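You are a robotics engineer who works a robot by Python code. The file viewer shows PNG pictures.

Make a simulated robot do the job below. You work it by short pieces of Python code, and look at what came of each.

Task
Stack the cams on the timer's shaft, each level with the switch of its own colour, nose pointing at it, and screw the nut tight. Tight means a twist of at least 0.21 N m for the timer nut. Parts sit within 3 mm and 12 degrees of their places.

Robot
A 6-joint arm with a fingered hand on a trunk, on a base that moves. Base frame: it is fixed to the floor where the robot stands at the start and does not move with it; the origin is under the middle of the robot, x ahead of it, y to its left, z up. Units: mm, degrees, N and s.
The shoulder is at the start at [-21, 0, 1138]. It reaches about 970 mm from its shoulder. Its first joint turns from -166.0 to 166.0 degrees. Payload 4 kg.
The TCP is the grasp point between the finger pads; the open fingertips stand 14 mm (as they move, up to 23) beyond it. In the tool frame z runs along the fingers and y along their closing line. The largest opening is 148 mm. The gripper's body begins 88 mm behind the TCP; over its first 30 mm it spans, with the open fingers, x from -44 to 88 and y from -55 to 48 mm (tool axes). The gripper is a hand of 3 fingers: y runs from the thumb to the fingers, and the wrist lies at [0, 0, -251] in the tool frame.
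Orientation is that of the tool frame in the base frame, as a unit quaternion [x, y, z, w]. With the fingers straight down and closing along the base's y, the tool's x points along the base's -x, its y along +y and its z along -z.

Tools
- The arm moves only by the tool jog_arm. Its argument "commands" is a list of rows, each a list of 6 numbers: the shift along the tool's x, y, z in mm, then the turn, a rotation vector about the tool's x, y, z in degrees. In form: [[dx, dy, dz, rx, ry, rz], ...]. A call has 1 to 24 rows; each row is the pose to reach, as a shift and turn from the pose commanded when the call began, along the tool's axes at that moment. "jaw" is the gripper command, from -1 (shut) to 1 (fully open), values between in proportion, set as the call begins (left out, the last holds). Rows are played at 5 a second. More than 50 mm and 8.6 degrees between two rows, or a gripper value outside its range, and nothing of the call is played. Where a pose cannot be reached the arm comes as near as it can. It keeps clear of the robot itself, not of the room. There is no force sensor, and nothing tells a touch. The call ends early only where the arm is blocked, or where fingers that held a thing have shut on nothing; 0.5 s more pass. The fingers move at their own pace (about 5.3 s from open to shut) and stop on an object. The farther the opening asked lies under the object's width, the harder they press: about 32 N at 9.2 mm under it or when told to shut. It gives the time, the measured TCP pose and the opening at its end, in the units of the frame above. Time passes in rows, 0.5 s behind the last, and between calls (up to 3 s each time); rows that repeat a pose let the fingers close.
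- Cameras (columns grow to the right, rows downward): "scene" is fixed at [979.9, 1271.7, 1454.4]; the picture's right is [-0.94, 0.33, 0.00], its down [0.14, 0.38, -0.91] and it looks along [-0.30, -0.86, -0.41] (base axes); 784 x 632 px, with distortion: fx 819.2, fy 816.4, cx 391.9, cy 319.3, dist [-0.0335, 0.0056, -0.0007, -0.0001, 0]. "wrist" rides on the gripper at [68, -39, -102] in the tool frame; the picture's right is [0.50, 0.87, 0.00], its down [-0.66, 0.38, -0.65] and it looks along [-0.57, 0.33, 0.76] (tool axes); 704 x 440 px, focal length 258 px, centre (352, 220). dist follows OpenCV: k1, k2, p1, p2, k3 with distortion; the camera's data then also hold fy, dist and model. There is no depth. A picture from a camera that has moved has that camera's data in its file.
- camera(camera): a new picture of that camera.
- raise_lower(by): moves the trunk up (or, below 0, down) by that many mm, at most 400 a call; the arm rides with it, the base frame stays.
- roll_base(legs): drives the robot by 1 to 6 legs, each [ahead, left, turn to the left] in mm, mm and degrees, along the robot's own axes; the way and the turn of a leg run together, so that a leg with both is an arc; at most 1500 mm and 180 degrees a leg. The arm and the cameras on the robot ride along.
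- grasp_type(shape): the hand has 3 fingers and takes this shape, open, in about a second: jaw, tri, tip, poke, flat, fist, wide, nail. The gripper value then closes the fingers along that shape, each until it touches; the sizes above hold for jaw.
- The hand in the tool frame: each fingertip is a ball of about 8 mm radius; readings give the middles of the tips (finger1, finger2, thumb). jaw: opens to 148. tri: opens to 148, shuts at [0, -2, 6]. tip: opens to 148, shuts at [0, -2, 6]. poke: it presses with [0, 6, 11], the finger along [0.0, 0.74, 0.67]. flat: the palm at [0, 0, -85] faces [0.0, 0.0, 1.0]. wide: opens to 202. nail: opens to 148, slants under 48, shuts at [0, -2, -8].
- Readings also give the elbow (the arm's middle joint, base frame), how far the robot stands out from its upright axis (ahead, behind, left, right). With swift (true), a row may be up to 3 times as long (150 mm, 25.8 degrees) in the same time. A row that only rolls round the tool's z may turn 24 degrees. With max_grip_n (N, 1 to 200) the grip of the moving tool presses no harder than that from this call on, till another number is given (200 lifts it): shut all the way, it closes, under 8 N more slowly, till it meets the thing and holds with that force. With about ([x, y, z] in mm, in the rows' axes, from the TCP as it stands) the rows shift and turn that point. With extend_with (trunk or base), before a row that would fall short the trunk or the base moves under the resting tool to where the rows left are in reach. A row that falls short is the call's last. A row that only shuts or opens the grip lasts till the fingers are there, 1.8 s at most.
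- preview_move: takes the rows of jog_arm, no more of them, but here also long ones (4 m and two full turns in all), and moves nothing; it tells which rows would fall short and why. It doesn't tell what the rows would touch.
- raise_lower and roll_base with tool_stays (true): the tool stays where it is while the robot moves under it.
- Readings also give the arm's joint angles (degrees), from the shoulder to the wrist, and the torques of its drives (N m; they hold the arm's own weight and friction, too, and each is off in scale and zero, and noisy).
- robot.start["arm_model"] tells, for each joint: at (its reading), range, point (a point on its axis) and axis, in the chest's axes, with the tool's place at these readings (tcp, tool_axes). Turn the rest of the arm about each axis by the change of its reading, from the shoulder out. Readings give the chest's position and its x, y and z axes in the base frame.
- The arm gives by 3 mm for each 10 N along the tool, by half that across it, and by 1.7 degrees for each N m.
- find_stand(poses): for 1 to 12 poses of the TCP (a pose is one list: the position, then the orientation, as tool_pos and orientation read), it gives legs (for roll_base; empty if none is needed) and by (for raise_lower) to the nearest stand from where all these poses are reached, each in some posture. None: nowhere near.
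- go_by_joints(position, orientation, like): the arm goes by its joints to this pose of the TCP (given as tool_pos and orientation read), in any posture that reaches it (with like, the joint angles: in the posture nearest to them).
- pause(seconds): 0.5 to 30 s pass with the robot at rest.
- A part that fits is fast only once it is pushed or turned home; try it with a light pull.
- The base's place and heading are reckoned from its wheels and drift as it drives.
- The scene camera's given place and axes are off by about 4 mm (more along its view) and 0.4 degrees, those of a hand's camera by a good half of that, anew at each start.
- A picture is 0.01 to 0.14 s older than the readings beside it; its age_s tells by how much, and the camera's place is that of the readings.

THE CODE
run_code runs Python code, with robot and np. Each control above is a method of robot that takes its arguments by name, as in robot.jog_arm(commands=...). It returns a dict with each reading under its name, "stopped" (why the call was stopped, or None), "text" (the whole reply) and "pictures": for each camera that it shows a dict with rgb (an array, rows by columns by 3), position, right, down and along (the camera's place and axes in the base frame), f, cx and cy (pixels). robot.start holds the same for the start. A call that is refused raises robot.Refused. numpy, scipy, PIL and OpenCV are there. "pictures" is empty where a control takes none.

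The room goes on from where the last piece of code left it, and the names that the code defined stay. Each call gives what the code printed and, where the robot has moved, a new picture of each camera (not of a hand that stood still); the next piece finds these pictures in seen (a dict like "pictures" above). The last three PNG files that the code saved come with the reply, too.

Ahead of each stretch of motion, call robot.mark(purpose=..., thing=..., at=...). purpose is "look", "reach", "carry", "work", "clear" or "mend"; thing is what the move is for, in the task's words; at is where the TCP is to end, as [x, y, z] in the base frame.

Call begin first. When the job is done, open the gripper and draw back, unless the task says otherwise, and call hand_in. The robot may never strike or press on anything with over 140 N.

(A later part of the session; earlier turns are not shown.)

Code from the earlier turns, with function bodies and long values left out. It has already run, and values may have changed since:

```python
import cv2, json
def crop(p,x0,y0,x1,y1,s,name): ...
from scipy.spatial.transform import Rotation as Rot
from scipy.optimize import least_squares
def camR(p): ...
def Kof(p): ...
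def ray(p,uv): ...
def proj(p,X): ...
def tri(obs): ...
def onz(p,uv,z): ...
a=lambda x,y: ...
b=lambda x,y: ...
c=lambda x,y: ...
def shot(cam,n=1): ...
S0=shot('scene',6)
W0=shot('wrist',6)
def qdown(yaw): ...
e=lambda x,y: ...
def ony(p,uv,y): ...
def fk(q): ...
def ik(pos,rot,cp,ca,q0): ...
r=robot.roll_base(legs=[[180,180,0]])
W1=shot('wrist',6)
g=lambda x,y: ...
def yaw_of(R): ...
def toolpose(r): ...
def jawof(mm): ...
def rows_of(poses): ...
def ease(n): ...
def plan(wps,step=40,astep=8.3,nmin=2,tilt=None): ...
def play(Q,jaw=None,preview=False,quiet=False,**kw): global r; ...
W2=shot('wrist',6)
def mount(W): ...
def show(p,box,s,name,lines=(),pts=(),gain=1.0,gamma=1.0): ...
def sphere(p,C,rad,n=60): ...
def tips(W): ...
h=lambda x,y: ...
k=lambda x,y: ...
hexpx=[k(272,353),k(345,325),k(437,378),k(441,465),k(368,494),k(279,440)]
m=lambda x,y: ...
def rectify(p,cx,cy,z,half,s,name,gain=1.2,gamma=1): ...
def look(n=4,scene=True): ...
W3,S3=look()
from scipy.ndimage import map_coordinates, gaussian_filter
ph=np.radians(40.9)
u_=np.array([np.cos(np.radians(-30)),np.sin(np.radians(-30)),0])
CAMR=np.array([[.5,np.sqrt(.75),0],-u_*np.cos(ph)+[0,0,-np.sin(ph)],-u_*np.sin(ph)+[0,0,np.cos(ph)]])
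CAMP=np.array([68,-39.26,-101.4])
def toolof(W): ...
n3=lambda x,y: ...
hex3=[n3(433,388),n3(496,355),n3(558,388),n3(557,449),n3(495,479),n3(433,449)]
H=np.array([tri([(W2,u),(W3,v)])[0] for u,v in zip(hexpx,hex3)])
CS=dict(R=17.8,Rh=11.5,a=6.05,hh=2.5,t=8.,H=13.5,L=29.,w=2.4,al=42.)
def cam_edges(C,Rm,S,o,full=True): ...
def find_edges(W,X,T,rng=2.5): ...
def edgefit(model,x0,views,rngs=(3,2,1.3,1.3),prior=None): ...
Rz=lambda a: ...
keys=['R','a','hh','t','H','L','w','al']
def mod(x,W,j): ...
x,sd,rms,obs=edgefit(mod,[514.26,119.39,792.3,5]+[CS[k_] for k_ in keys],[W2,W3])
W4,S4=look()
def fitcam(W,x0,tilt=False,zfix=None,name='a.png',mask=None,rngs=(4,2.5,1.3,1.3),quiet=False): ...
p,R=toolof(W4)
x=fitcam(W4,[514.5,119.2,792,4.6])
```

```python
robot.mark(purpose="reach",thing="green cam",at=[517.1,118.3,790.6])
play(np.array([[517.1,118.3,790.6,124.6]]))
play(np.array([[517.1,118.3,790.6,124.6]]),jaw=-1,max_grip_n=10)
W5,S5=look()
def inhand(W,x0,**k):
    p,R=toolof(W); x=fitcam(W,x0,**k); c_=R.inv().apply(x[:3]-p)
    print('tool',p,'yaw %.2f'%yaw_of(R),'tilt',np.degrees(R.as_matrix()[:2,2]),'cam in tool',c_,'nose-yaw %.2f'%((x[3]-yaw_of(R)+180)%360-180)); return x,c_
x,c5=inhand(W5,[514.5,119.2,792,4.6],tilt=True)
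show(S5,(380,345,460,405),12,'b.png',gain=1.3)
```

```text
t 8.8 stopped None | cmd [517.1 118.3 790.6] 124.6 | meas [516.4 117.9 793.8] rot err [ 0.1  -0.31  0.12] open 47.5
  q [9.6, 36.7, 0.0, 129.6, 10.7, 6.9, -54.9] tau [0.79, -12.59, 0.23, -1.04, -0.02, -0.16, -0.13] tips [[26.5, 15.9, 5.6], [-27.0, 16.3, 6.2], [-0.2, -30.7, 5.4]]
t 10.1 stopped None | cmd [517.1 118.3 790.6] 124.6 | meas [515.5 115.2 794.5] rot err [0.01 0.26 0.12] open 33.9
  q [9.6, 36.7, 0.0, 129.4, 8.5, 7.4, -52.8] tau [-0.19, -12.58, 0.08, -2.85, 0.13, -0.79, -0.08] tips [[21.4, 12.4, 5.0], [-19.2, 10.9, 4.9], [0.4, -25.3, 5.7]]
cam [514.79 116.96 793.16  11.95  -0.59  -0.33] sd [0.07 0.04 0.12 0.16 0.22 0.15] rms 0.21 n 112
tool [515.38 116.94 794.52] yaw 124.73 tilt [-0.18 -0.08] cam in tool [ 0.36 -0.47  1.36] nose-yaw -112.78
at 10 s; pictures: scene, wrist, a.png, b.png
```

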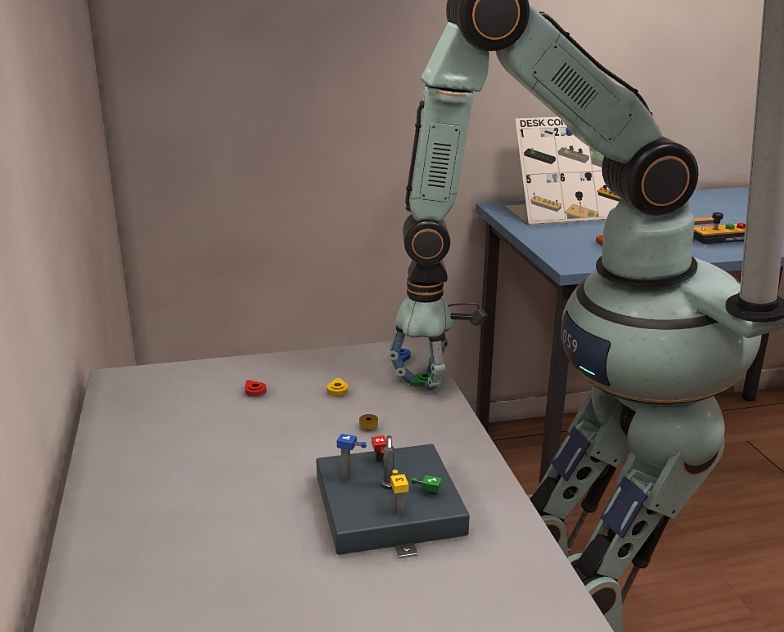

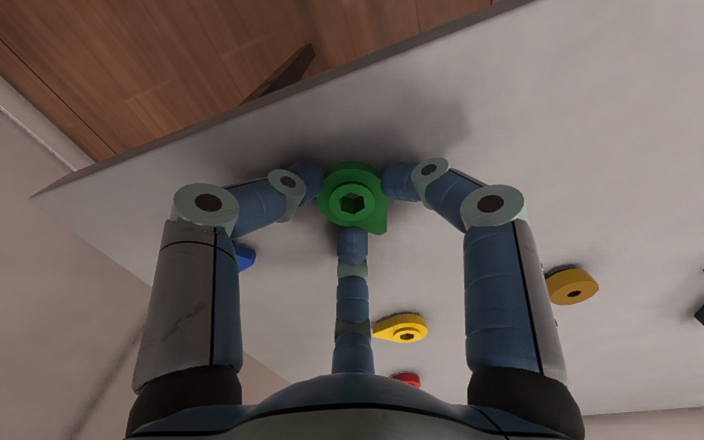

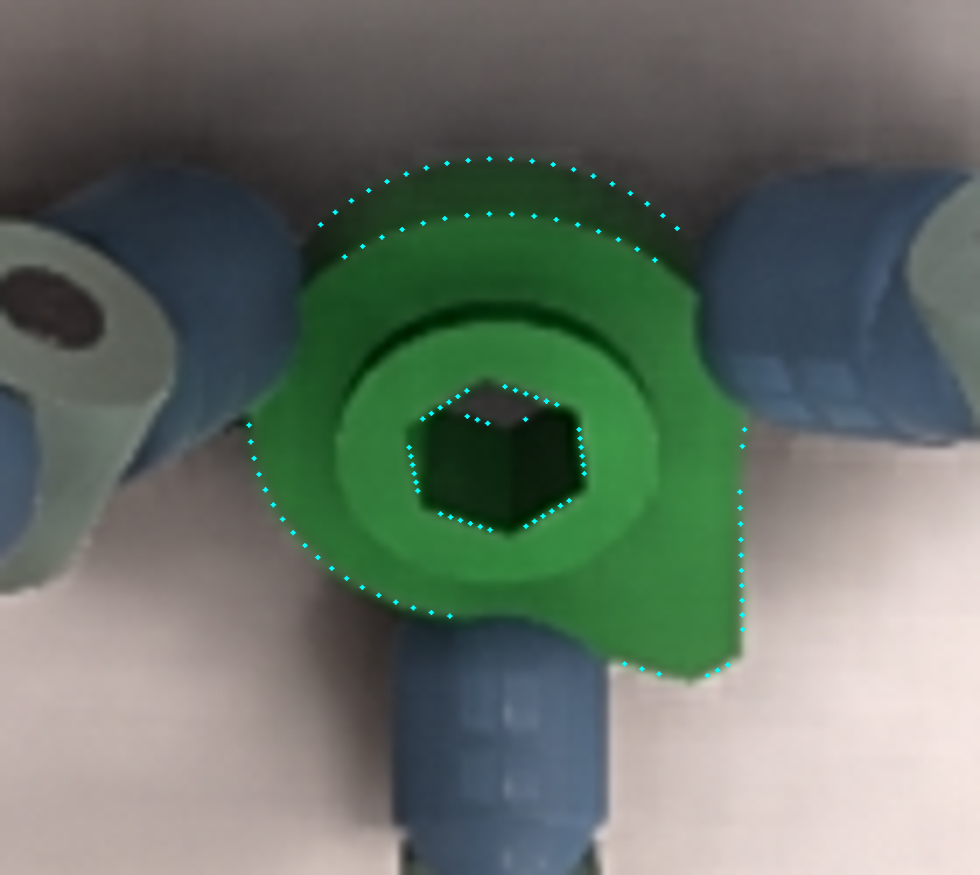

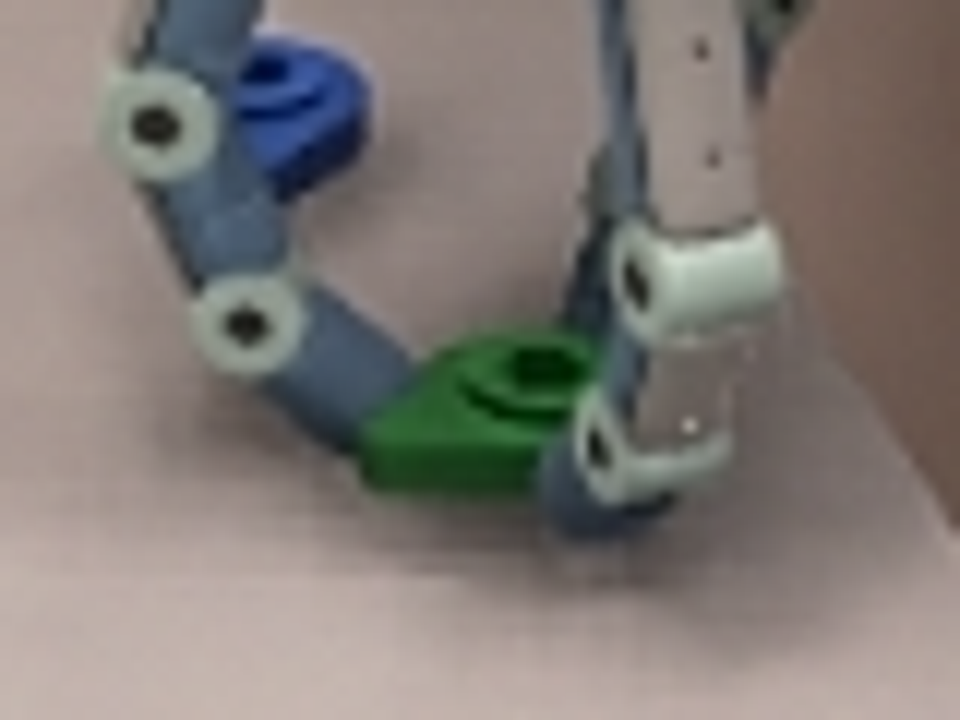

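```python
robot.mark(purpose="carry",thing="green cam",at=[683,423,946])
Q=plan([[517.1,118.3,812,124.6],[565,205,915,165],[683,423,946,256]]); print(len(Q)); print(Q[:8]); print(play(Q,preview=True))
play(Q)
W6,S6=look()
p,R=toolof(W6)
x,c6=inhand(W6,[*(p+R.apply(c5)),yaw_of(R)-112.8],tilt=True)
show(W6,(230,50,480,260),5,'b.png',gain=1.4)
show(S6,(330,340,450,510),6,'c.png',gain=1.3)
```

```text
20
[[517.1  118.3  800.38 124.6 ]
 [517.57 119.15 819.88 125.  ]
 [523.54 129.91 845.79 130.13]
 [533.06 147.09 869.79 138.25]
 [542.64 164.41 888.06 146.37]
 [552.29 181.9  902.54 154.49]
 [562.08 199.68 912.97 162.61]
 [572.07 217.9  918.96 170.73]]
every row is in reach
fingertips at the last pose, as now bent (base frame): [[666.0, 404.0, 942.0], [677.0, 442.0, 942.0], [707.0, 415.0, 941.0]]
t 14.6 stopped None | cmd [683. 423. 946.] 256.0 | meas [684.  420.2 947.9] rot err [ 0.32 -0.04  0.03] open 31.8
  q [-25.2, 37.0, 0.0, 85.3, -3.4, 51.2, -139.0] tau [-0.81, -20.3, 0.12, -6.3, 0.01, -0.11, -0.12] tips [[20.9, 12.9, 6.4], [-19.5, 12.1, 4.5], [0.2, -24.5, 6.4]]
cam [ 681.03  420.81  945.15 -216.19    1.27   -0.34] sd [0.03 0.06 0.1  0.13 0.14 0.14] rms 0.17 n 109
tool [681.86 420.56 947.32] yaw -103.95 tilt [0.16 0.29] cam in tool [-0.03  0.87  2.17] nose-yaw -112.24
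at 15 s; pictures: scene, wrist, a.png, b.png, c.png
```

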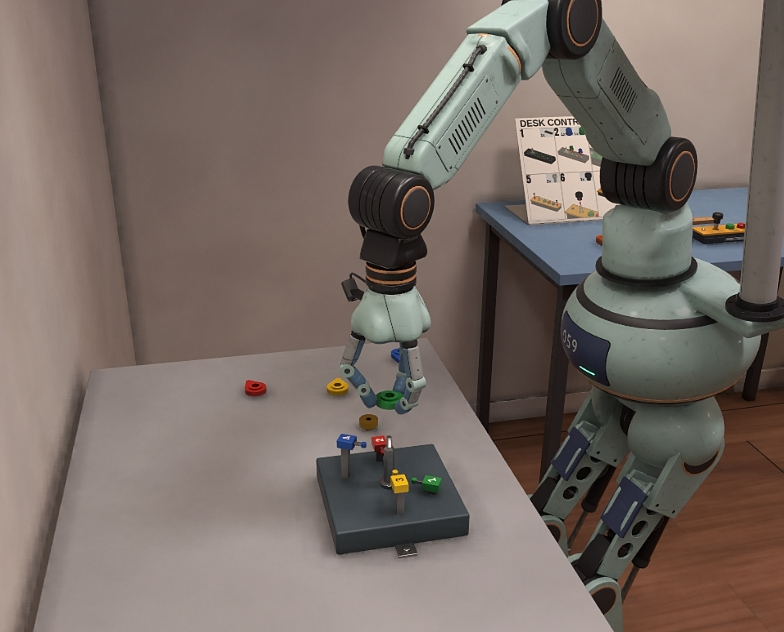

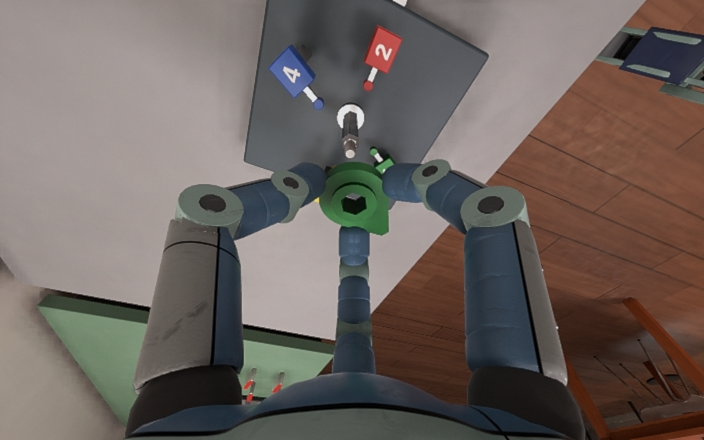

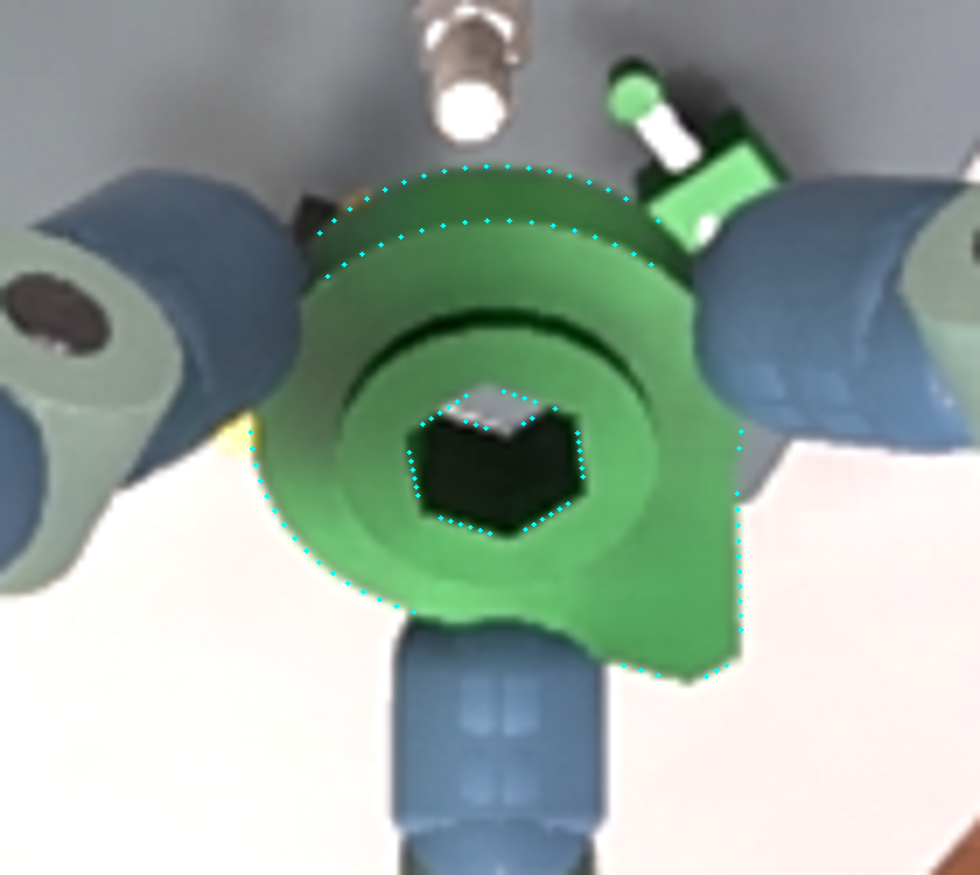

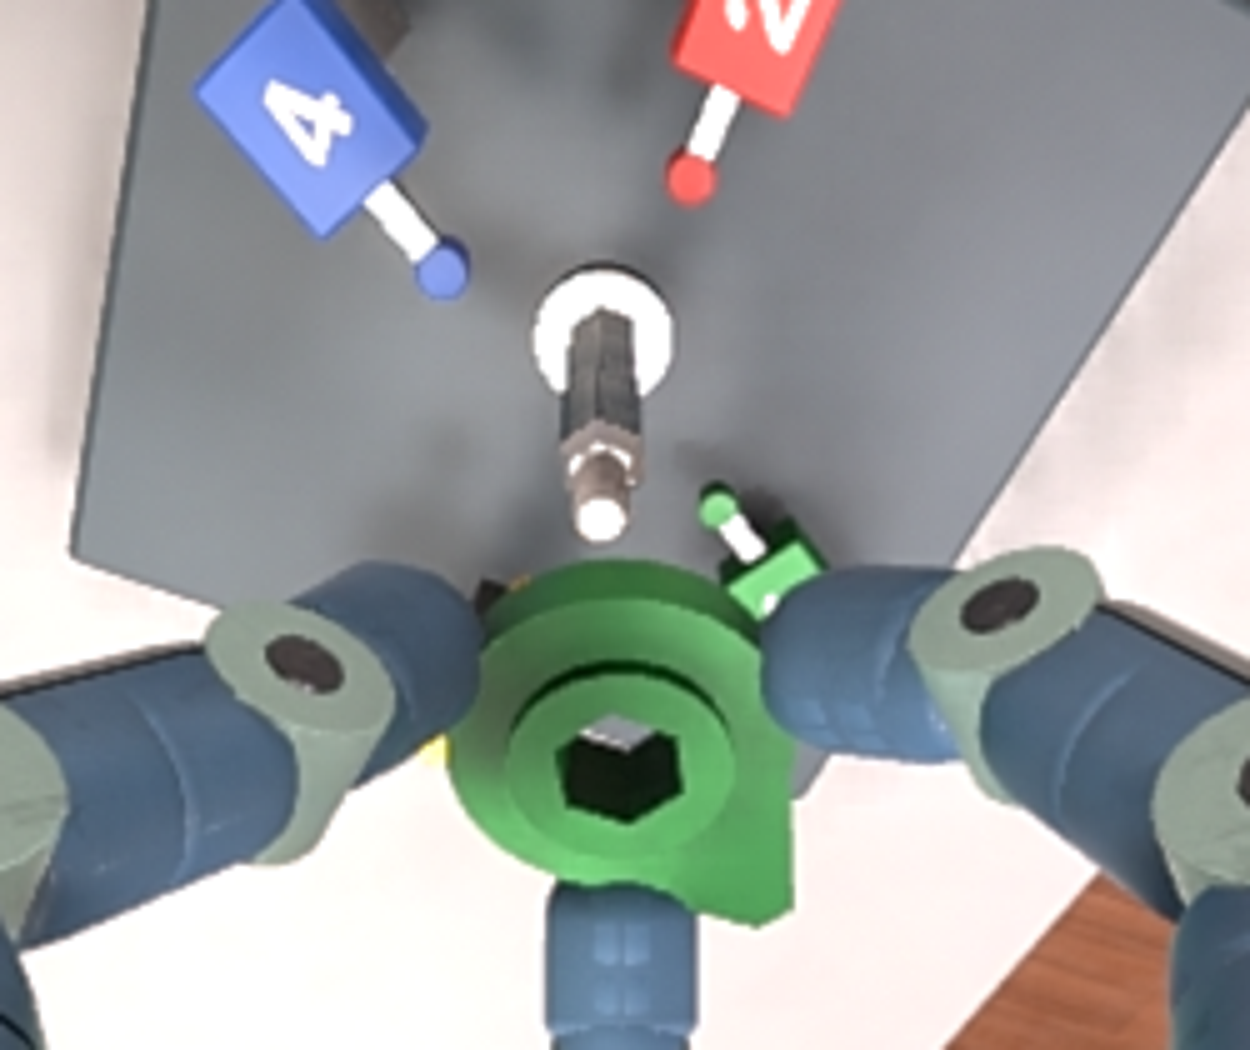

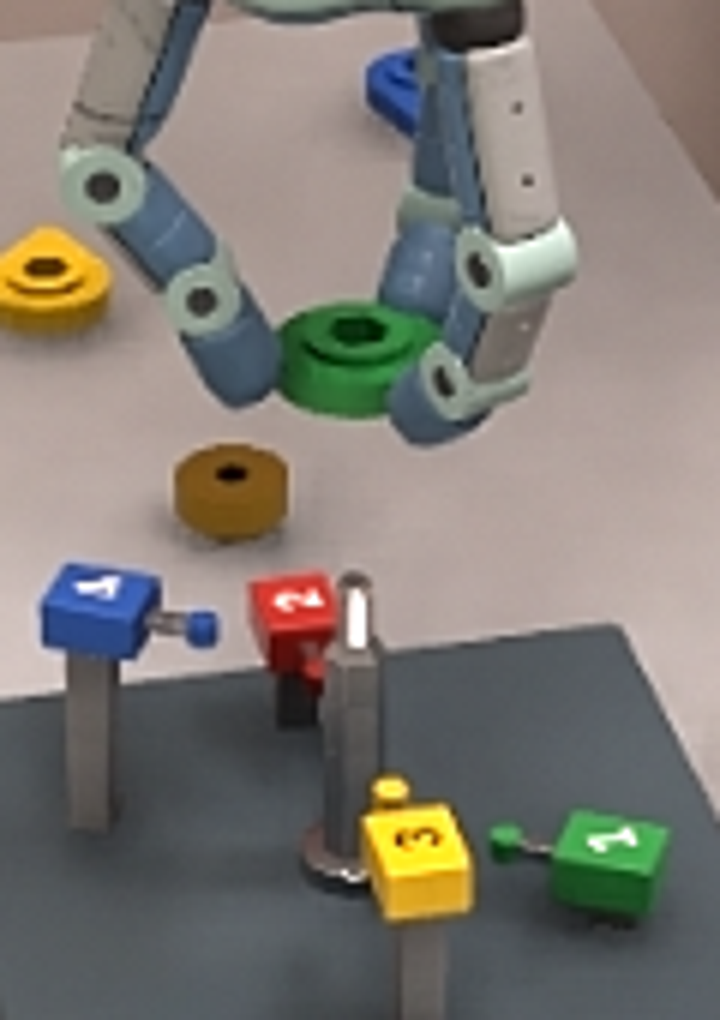

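```python
show(W6,(320,95,380,165),14,'a.png',gain=1.0)
show(W6,(260,15,420,130),7,'b.png',gain=1.1)
show(S6,(372,428,408,495),15,'c.png',gain=1.6)
```

```text
at 15 s; pictures: a.png, b.png, c.png
```

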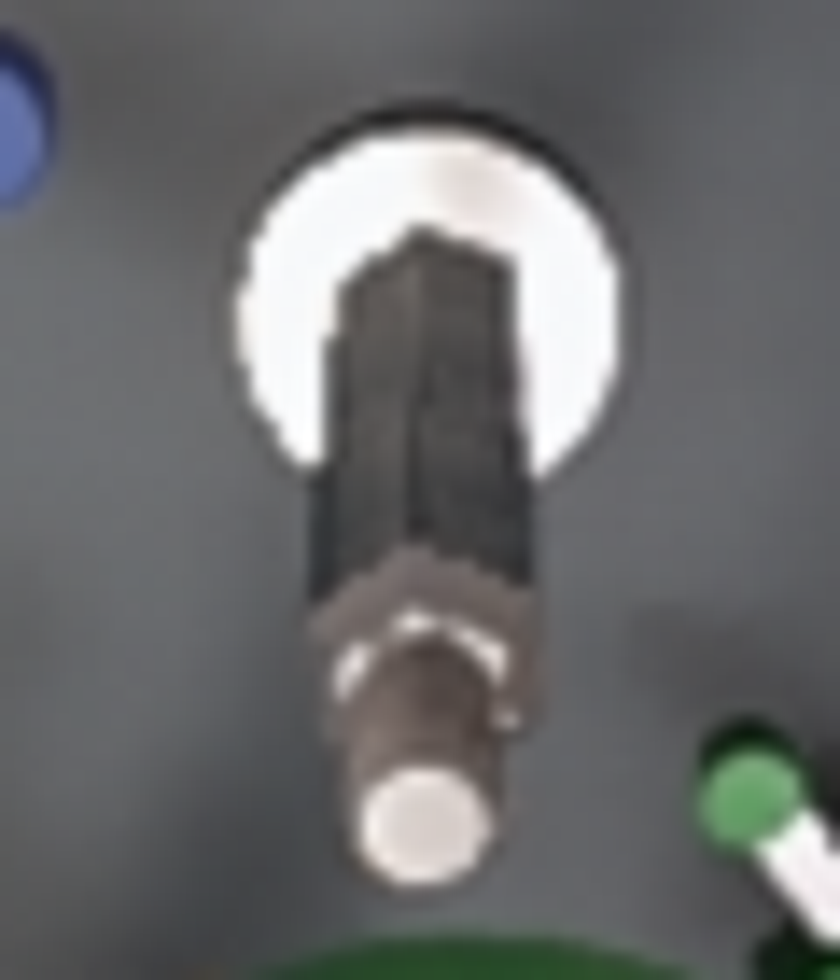

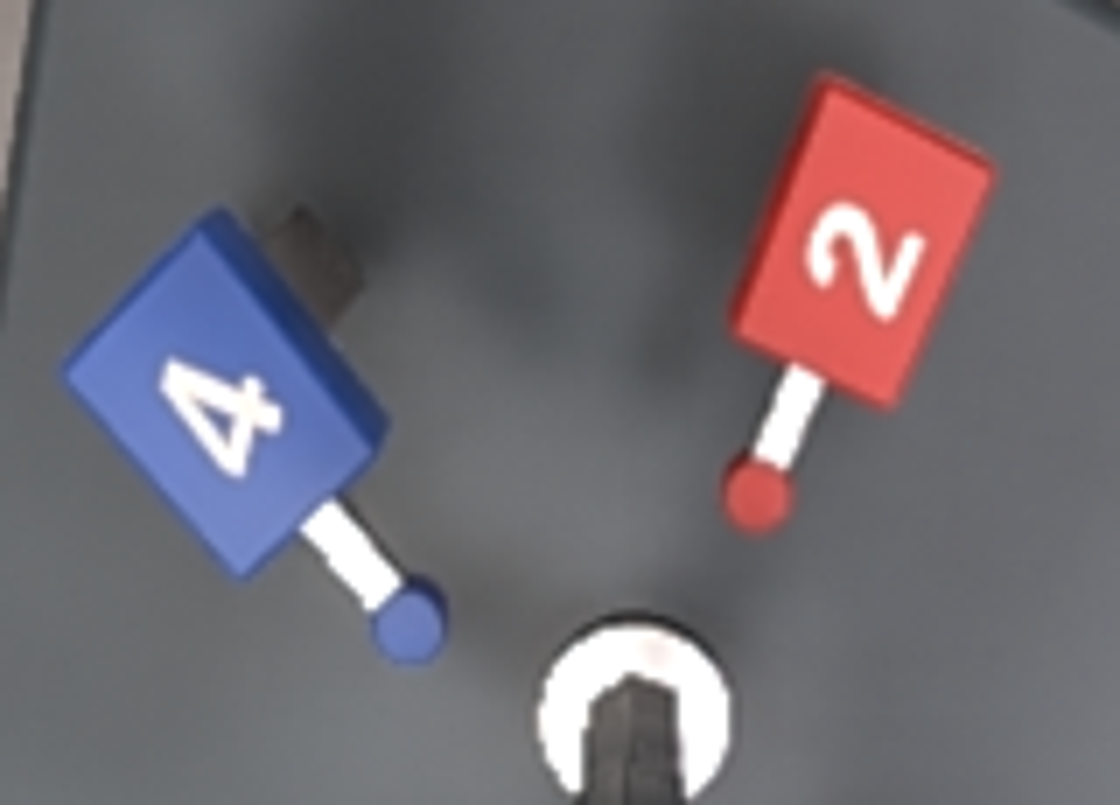

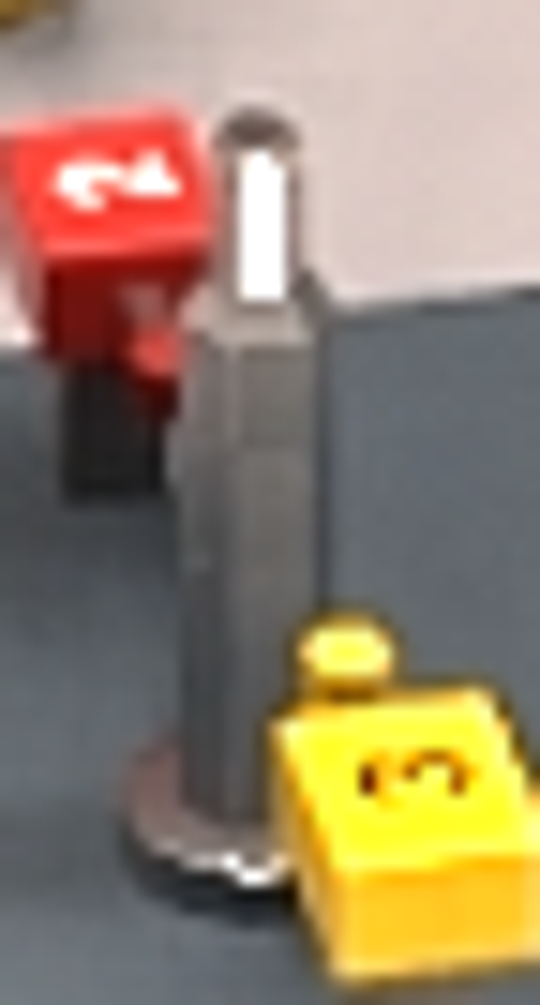

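```python
TS=dict(pitch=14.,r1=46.,r2=68.,hw=8.,zt=12.,zb=2.,rr=34.,rad=3.3,zr=10.,Rc=11.5,ah=5.7,hz=53.,hs=71.,rs=3.)
SWA=[60,180,0,240]
def prism(c,ang,normals,ds,z0,z1):
    N=np.array([[np.cos(t),np.sin(t),0] for t in np.radians(np.array(normals)+ang)]+[[0,0,1],[0,0,-1]])
    d=np.r_[np.array(ds,float)+N[:-2,:2]@np.array(c),z1,-z0]; return N,d
def hidden(X,o,solids,grow=0.,eps=.35):
    D=o-X; Ln=np.linalg.norm(D,axis=1); D=D/Ln[:,None]; H=np.zeros(len(X),bool)
    for N,d in solids:
        num=(d+grow)[None]-X@N.T; den=D@N.T
        with np.errstate(divide='ignore',invalid='ignore'): t=num/den
        t1=np.where(den>0,t,np.inf).min(1); t0=np.where(den<0,t,-np.inf).max(1)
        H|=(np.minimum(t1,Ln)-np.maximum(t0,0))>eps
    return H
def timer_edges(C,yaw,S,o,ncams=0,vis=True):
    Rm=Rz(yaw); ol=Rm.T@(o-C); X=[];T=[];V=[];G=[]; sol={}
    def seg(A,B,z,n,near,g_,lo=.15):
        A=np.array(A);B=np.array(B);d=(B-A)/np.linalg.norm(B-A);nr=np.array([d[1],-d[0]])
        for s in np.linspace(lo,1-lo,n):
            x=A+s*(B-A); X.append([*x,z]);T.append([*d,0]);V.append(near((ol[:2]-x)@nr/(ol[2]-z)));G.append(g_)
    def arc(c,Rr,z,n,near,g_):
        for t in np.linspace(0,2*np.pi,n,endpoint=False):
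            nr=np.array([np.cos(t),np.sin(t)]);x=c+Rr*nr
            X.append([*x,z]);T.append([-nr[1],nr[0],0]);V.append(near((ol[:2]-x)@nr/(ol[2]-z)));G.append(g_)
    for i,an in enumerate(SWA):
        M=Rz(an)[:2,:2]; z=i*S['pitch']
        cs=[M@v for v in ([S['r1'],-S['hw']],[S['r2'],-S['hw']],[S['r2'],S['hw']],[S['r1'],S['hw']])]
        for j in range(4):
            seg(cs[j],cs[(j+1)%4],z+S['zt'],7,lambda f:f<0 or f>.3,i)
            seg(cs[j],cs[(j+1)%4],z+S['zb'],7,lambda f:f>.3 and j!=3,i)
        sol[i]=prism([0,0],an,[0,90,180,270],[S['r2'],S['hw'],-S['r1'],S['hw']],z+S['zb'],z+S['zt'])
        c_=M@[S['rr'],0]; n0=len(X)
        arc(c_,S['rad'],z+S['zr'],16,lambda f:f<0.03,10+i); arc(c_,S['rad'],z+S['zt']+S['zb']-S['zr'],16,lambda f:f>0.1,10+i)
        for j in range(n0,len(X)): V[j]=V[j] and (np.array(X[j][:2])-c_)@M[:,0]<.3*S['rad']
        sol[10+i]=prism(c_,0,np.arange(8)*45,[S['rad']]*8,z+4,z+10)
    arc(np.zeros(2),S['Rc'],0,40,lambda f:ncams==0 and abs(f)<1,20)
    arc(np.zeros(2),S['rs'],S['hs'],16,lambda f:np.linalg.norm(ol)<300,21)
    sol[21]=prism([0,0],0,np.arange(8)*45,[4]*8,50,S['hs']-1); sol[22]=prism([0,0],0,np.arange(6)*60,[S['ah']]*6,0,S['hz'])
    hv=np.array([S['ah']/np.cos(np.pi/6)*np.array([np.cos(t),np.sin(t)]) for t in np.radians(30+60*np.arange(6))])
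    side=np.array([-ol[1],ol[0]]);side/=np.linalg.norm(side)
    for sg in (1,-1):
        x=hv[np.argmax(sg*(hv@side)/np.linalg.norm(hv-ol[:2],axis=1))]
        for z in np.linspace(5,48,14): X.append([*x,z]);T.append([0,0,1]);V.append(z>ncams*14+3);G.append(22)
    for i in range(ncams): sol[30+i]=prism([0,0],SWA[i],[0,58,90,135,180,225,270,302],[30]+[18]*7,i*14+3,i*14+12)
    X=np.array(X);T=np.array(T,float);V=np.array(V);G=np.array(G)
    if vis:
        for g_,s_ in sol.items(): V&=~(hidden(X,ol,[s_],grow=1.5)&(G!=g_))
    return X@Rm.T+C,T@Rm.T,V
def handmask(W):
    """True where a pixel is free of the hand (wrist views, gripping)"""
    m=np.ones((440,704),np.uint8)
    for poly in ([(120,440),(140,215),(172,180),(235,182),(265,160),(300,156),(330,160),(335,200),(250,245),(250,440)],[(584,440),(564,215),(532,180),(469,178),(440,153),(400,156),(378,160),(372,200),(454,245),(454,440)],[(333,222),(374,222),(380,440),(328,440)]):
        cv2.fillPoly(m,[np.array(poly,np.int32)],0)
    if W.get('held',True): cv2.circle(m,(353,198),42,0,-1)
    return m
def free(W,X):
    if 'dist' in W or W.get('nomask'): return np.ones(len(X),bool)
    if 'hm' not in W: W['hm']=handmask(W)
    u=np.round(proj(W,X)).astype(int); return W['hm'][np.clip(u[:,1],0,439),np.clip(u[:,0],0,703)]>0
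def adj(W,d):
    """camera W moved by d[:3] (mm) and turned by d[3:] (deg), both in its own axes"""
    R=camR(W); V=dict(W); V['position']=W['position']+R.T@d[:3]
    R2=Rot.from_rotvec(d[3:],degrees=True).as_matrix().T@R; V['right'],V['down'],V['along']=R2; return V
tk=['r1','r2','hw','zt','rr','rad','zr','Rc','ah','hs','rs']
def mod(x,W,j):
    X,T,V=timer_edges(x[:3],x[3],dict(TS,**dict(zip(tk,x[4:]))),W['position']); return X,T,V&free(W,X)
w=lambda x,y:(320+x/14-.5,95+y/14-.5)
C0=onz(W6,w(428,318),814); print(C0,onz(W6,w(424,825),885))
x0=np.r_[C0,83.3,[TS[k_] for k_ in tk]]
X,T,V=mod(x0,W6,0)
show(W6,(260,15,420,180),6,'a.png',pts=proj(W6,X[V]))
x0s=x0.copy(); x0s[:3]=[683.3,420.5,815.5]
X,T,V=mod(x0s,S0,0)
show(S0,(330,425,450,505),10,'b.png',pts=proj(S0,X[V]))
```

```text
[683.03 424.68 814.  ] [682.7  424.04 885.  ]
at 15 s; pictures: a.png, b.png
```

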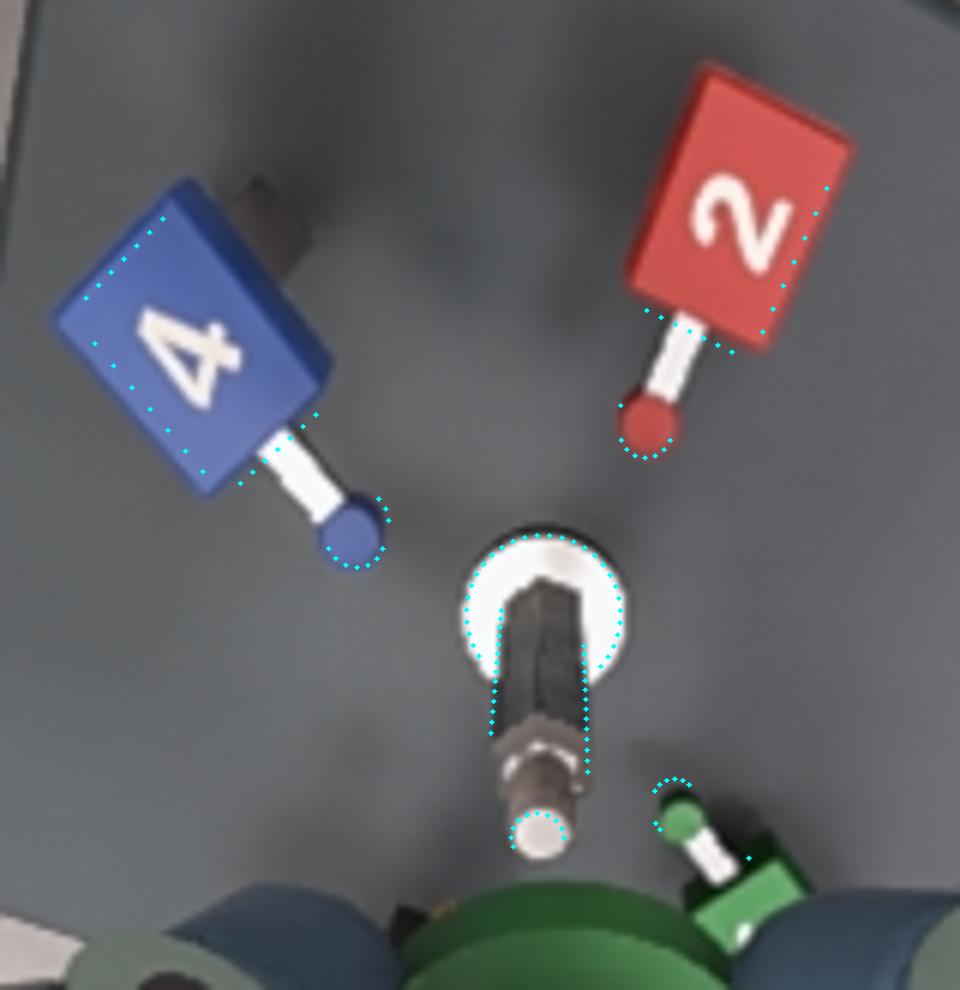

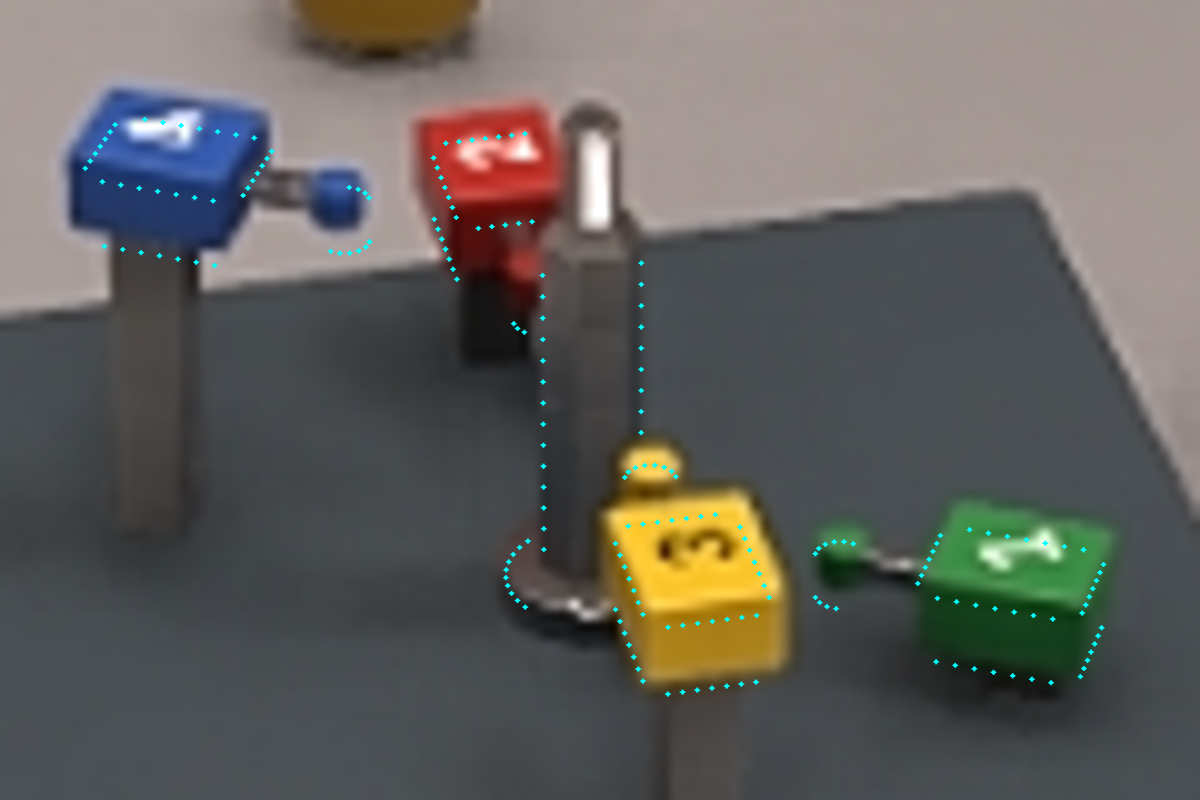

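```python
TS.update(r1=47,r2=69.5,hw=9,zt=13,zb=1,rr=34.5,Rc=12,hs=70)
W1['nomask']=True; W2['held']=False
tk=['r1','r2','hw','zt','zb','rr','rad','zr','Rc','ah','hs','rs','pitch']
C6=onz(W6,w(428,318),816)
def mod(x,W,j):
    X,T,V=timer_edges(x[1+3*j:4+3*j],x[0],dict(TS,**dict(zip(tk,x[13:]))),W['position']); return X,T,V&free(W,X)
x0=np.r_[83.3,C6,[684.3,420.5,818],onz(W1,(315+520/8-.5,125+552/8-.5),817),[686,424,815],[TS[k_] for k_ in tk]]
views=[W6,S0,W1,W2]
x,sd,rms,obs=edgefit(mod,x0,views,rngs=(3,2.5,2,1.3,1.3),prior=lambda x:(x-x0)*.05)
print(x[0],x[1:13].reshape(4,3),dict(zip(tk,np.round(x[13:],2))),sd,rms)
show(W6,(260,15,420,180),6,'a.png',pts=proj(W6,mod(x,W6,0)[0][obs[0][2]]))
show(S0,(330,425,450,505),10,'b.png',pts=proj(S0,mod(x,S0,1)[0][obs[1][2]]))
show(W2,(590,250,704,400),6,'c.png',pts=proj(W2,mod(x,W2,3)[0][obs[3][2]]))
xT=x
```

```text
83.65680399986122 [[682.75 424.82 814.44]
 [683.89 421.43 818.86]
 [689.61 424.9  815.78]
 [686.77 422.53 816.75]] {'r1': np.float64(47.64), 'r2': np.float64(68.9), 'hw': np.float64(8.78), 'zt': np.float64(12.53), 'zb': np.float64(1.6), 'rr': np.float64(34.91), 'rad': np.float64(3.32), 'zr': np.float64(9.24), 'Rc': np.float64(11.96), 'ah': np.float64(5.87), 'hs': np.float64(69.25), 'rs': np.float64(3.08), 'pitch': np.float64(14.18)} [0.06 0.13 0.5  1.47 1.78 5.1  3.81 1.55 1.3  2.83 1.46 1.43 0.8  0.31 0.42 0.09 0.21 0.21 0.3  0.19 0.35 0.1  0.07 0.61 0.12 0.1 ] 0.3775832296008858
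at 15 s; pictures: a.png, b.png, c.png
```

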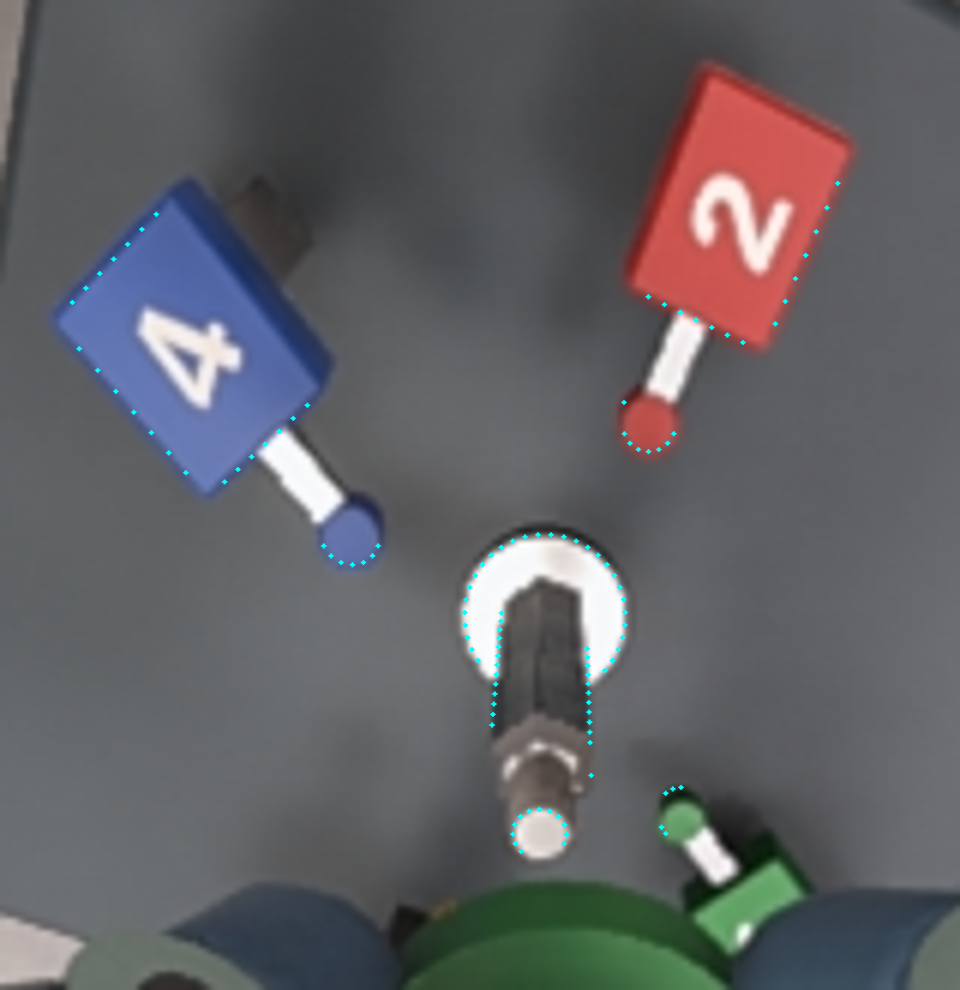

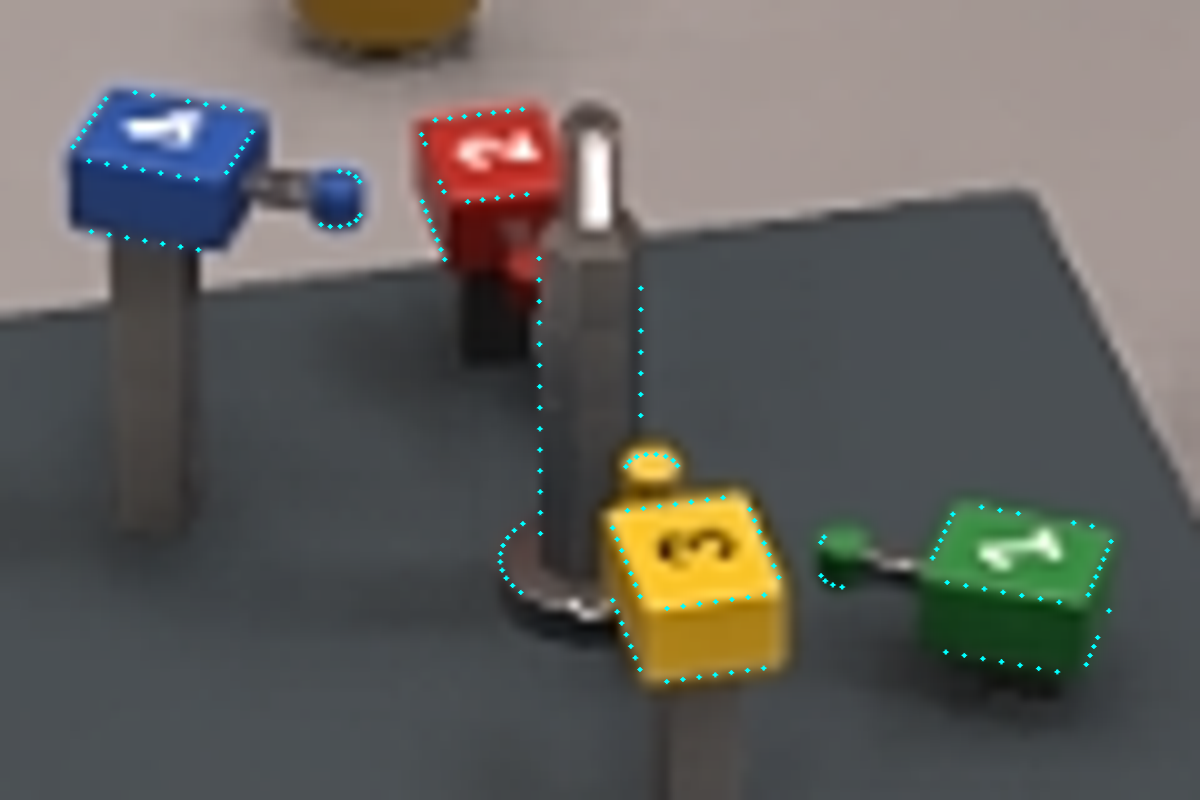

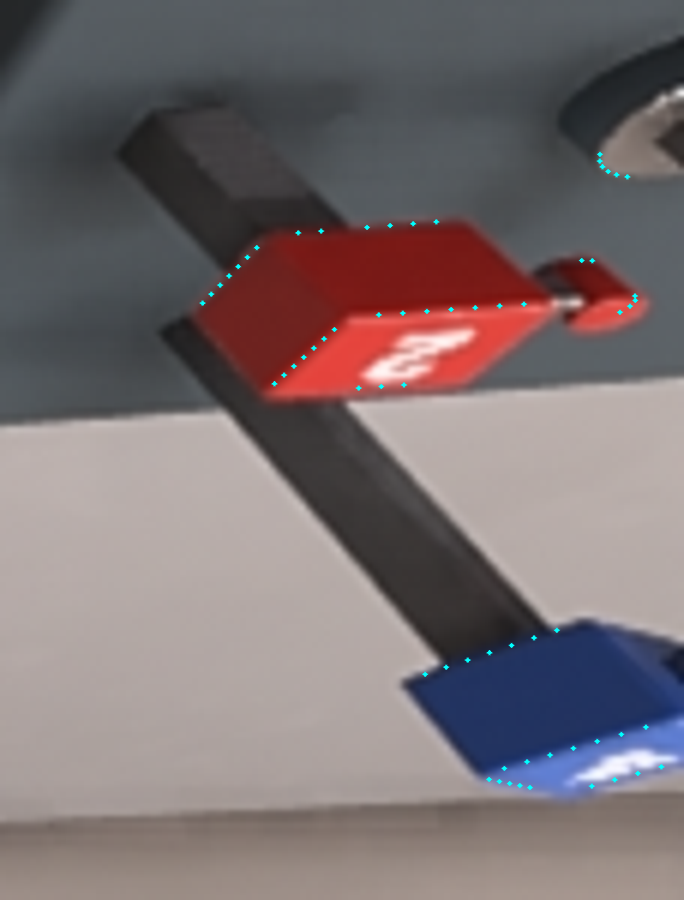

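```python
TS.update(dict(zip(tk,xT[13:]))); TYAW=xT[0]; TSC=xT[4:7].copy(); TW=xT[1:4].copy()
x6=fitcam(W6,[681.03,420.81,945.15,143.8],tilt=True,name=None)
def scenecam(S,rel,nose,name='c.png'):
    C=TSC+rel
    def mod(x,W,j):
        X,T,V=cam_edges(C+x[0]*S['right']+[0,0,x[1]],Rz(nose),CS,S['position'],full=False); V[36:]=False; return X,T,V
    x,sd,rms,obs=edgefit(mod,[0,0],[S],rngs=(2,1.3,1.3))
    print('scene: hole right of shaft %.2f (wrist says %.2f), dz %.2f rms %.2f'%(rel@S['right']+x[0],rel@S['right'],x[1],rms))
    u=proj(S,C)[0]; X,T,V=cam_edges(C+x[0]*S['right']+[0,0,x[1]],Rz(nose),CS,S['position'],full=False)
    show(S,(u[0]-55,u[1]-35,u[0]+55,u[1]+65),9,name,pts=proj(S,X[V])[::2],gain=1.4)
scenecam(S6,x6[:3]-TW,143.8,name='b.png')
robot.mark(purpose="carry",thing="green cam",at=[684.6,426.6,832])
play(plan([[684.5,426.4,910,256],[684.6,426.6,887.5,256]],step=18))
W7,S7=look()
def fittimer(W,C0,ncams=0,name='b.png',zw=1.0,yaw=None):
    def mod(x,W,j):
        X,T,V=timer_edges(x[:3],x[3],TS,W['position'],ncams); return X,T,V&free(W,X)
    x0=np.r_[C0,TYAW if yaw is None else yaw]
    x,sd,rms,obs=edgefit(mod,x0,[W],rngs=(5,3,2,1.3,1.3),prior=lambda x:np.array([(x[2]-x0[2])*zw,(x[3]-x0[3])*2]))
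    print('timer',x,'sd',sd,'rms %.2f'%rms,'n',obs[0][2].sum())
    if name: show(W,(200,40,500,290),4,name,pts=proj(W,mod(x,W,0)[0])[obs[0][2]],gain=1.3)
    return x
p,R=toolof(W7)
x7,c7=inhand(W7,[*(p+R.apply(c6)),143.8],tilt=True)
t7=fittimer(W7,TW); print('rel',x7[:3]-t7[:3],x7[3]-t7[3]); scenecam(S7,x7[:3]-t7[:3],x7[3])
```

```text
cam [681.04 420.81 945.15 143.78   1.28  -0.31] sd [0.03 0.07 0.11 0.14 0.15 0.14] rms 0.17 n 109
scene: hole right of shaft 2.81 (wrist says 0.27), dz 0.02 rms 0.48
t 16.1 stopped None | cmd [684.6 426.6 887.5] 256.0 | meas [684.  425.2 888.2] rot err [ 0.16 -0.02  0.03] open 32.6
  q [-25.2, 42.9, 0.0, 85.3, -3.9, 45.5, -138.3] tau [-0.51, -20.62, 0.17, -5.61, -0.09, -0.14, -0.11] tips [[20.9, 12.9, 6.4], [-19.5, 12.1, 4.5], [0.2, -24.5, 6.4]]
cam [682.13 425.53 885.7  143.84   1.11  -1.22] sd [0.05 0.13 0.22 0.29 0.29 0.27] rms 0.29 n 99
tool [682.95 425.33 887.45] yaw -104.03 tilt [0.03 0.2 ] cam in tool [0.01 0.85 1.75] nose-yaw -112.13
timer [682.27 424.96 814.28  83.74] sd [0.03 0.04 0.11 0.04] rms 0.29 n 111
rel [-0.14  0.58 71.42] 60.10161815941832
scene: hole right of shaft 0.79 (wrist says 0.32), dz -1.79 rms 0.38
at 16 s; pictures: scene, wrist, a.png, b.png, c.png
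```

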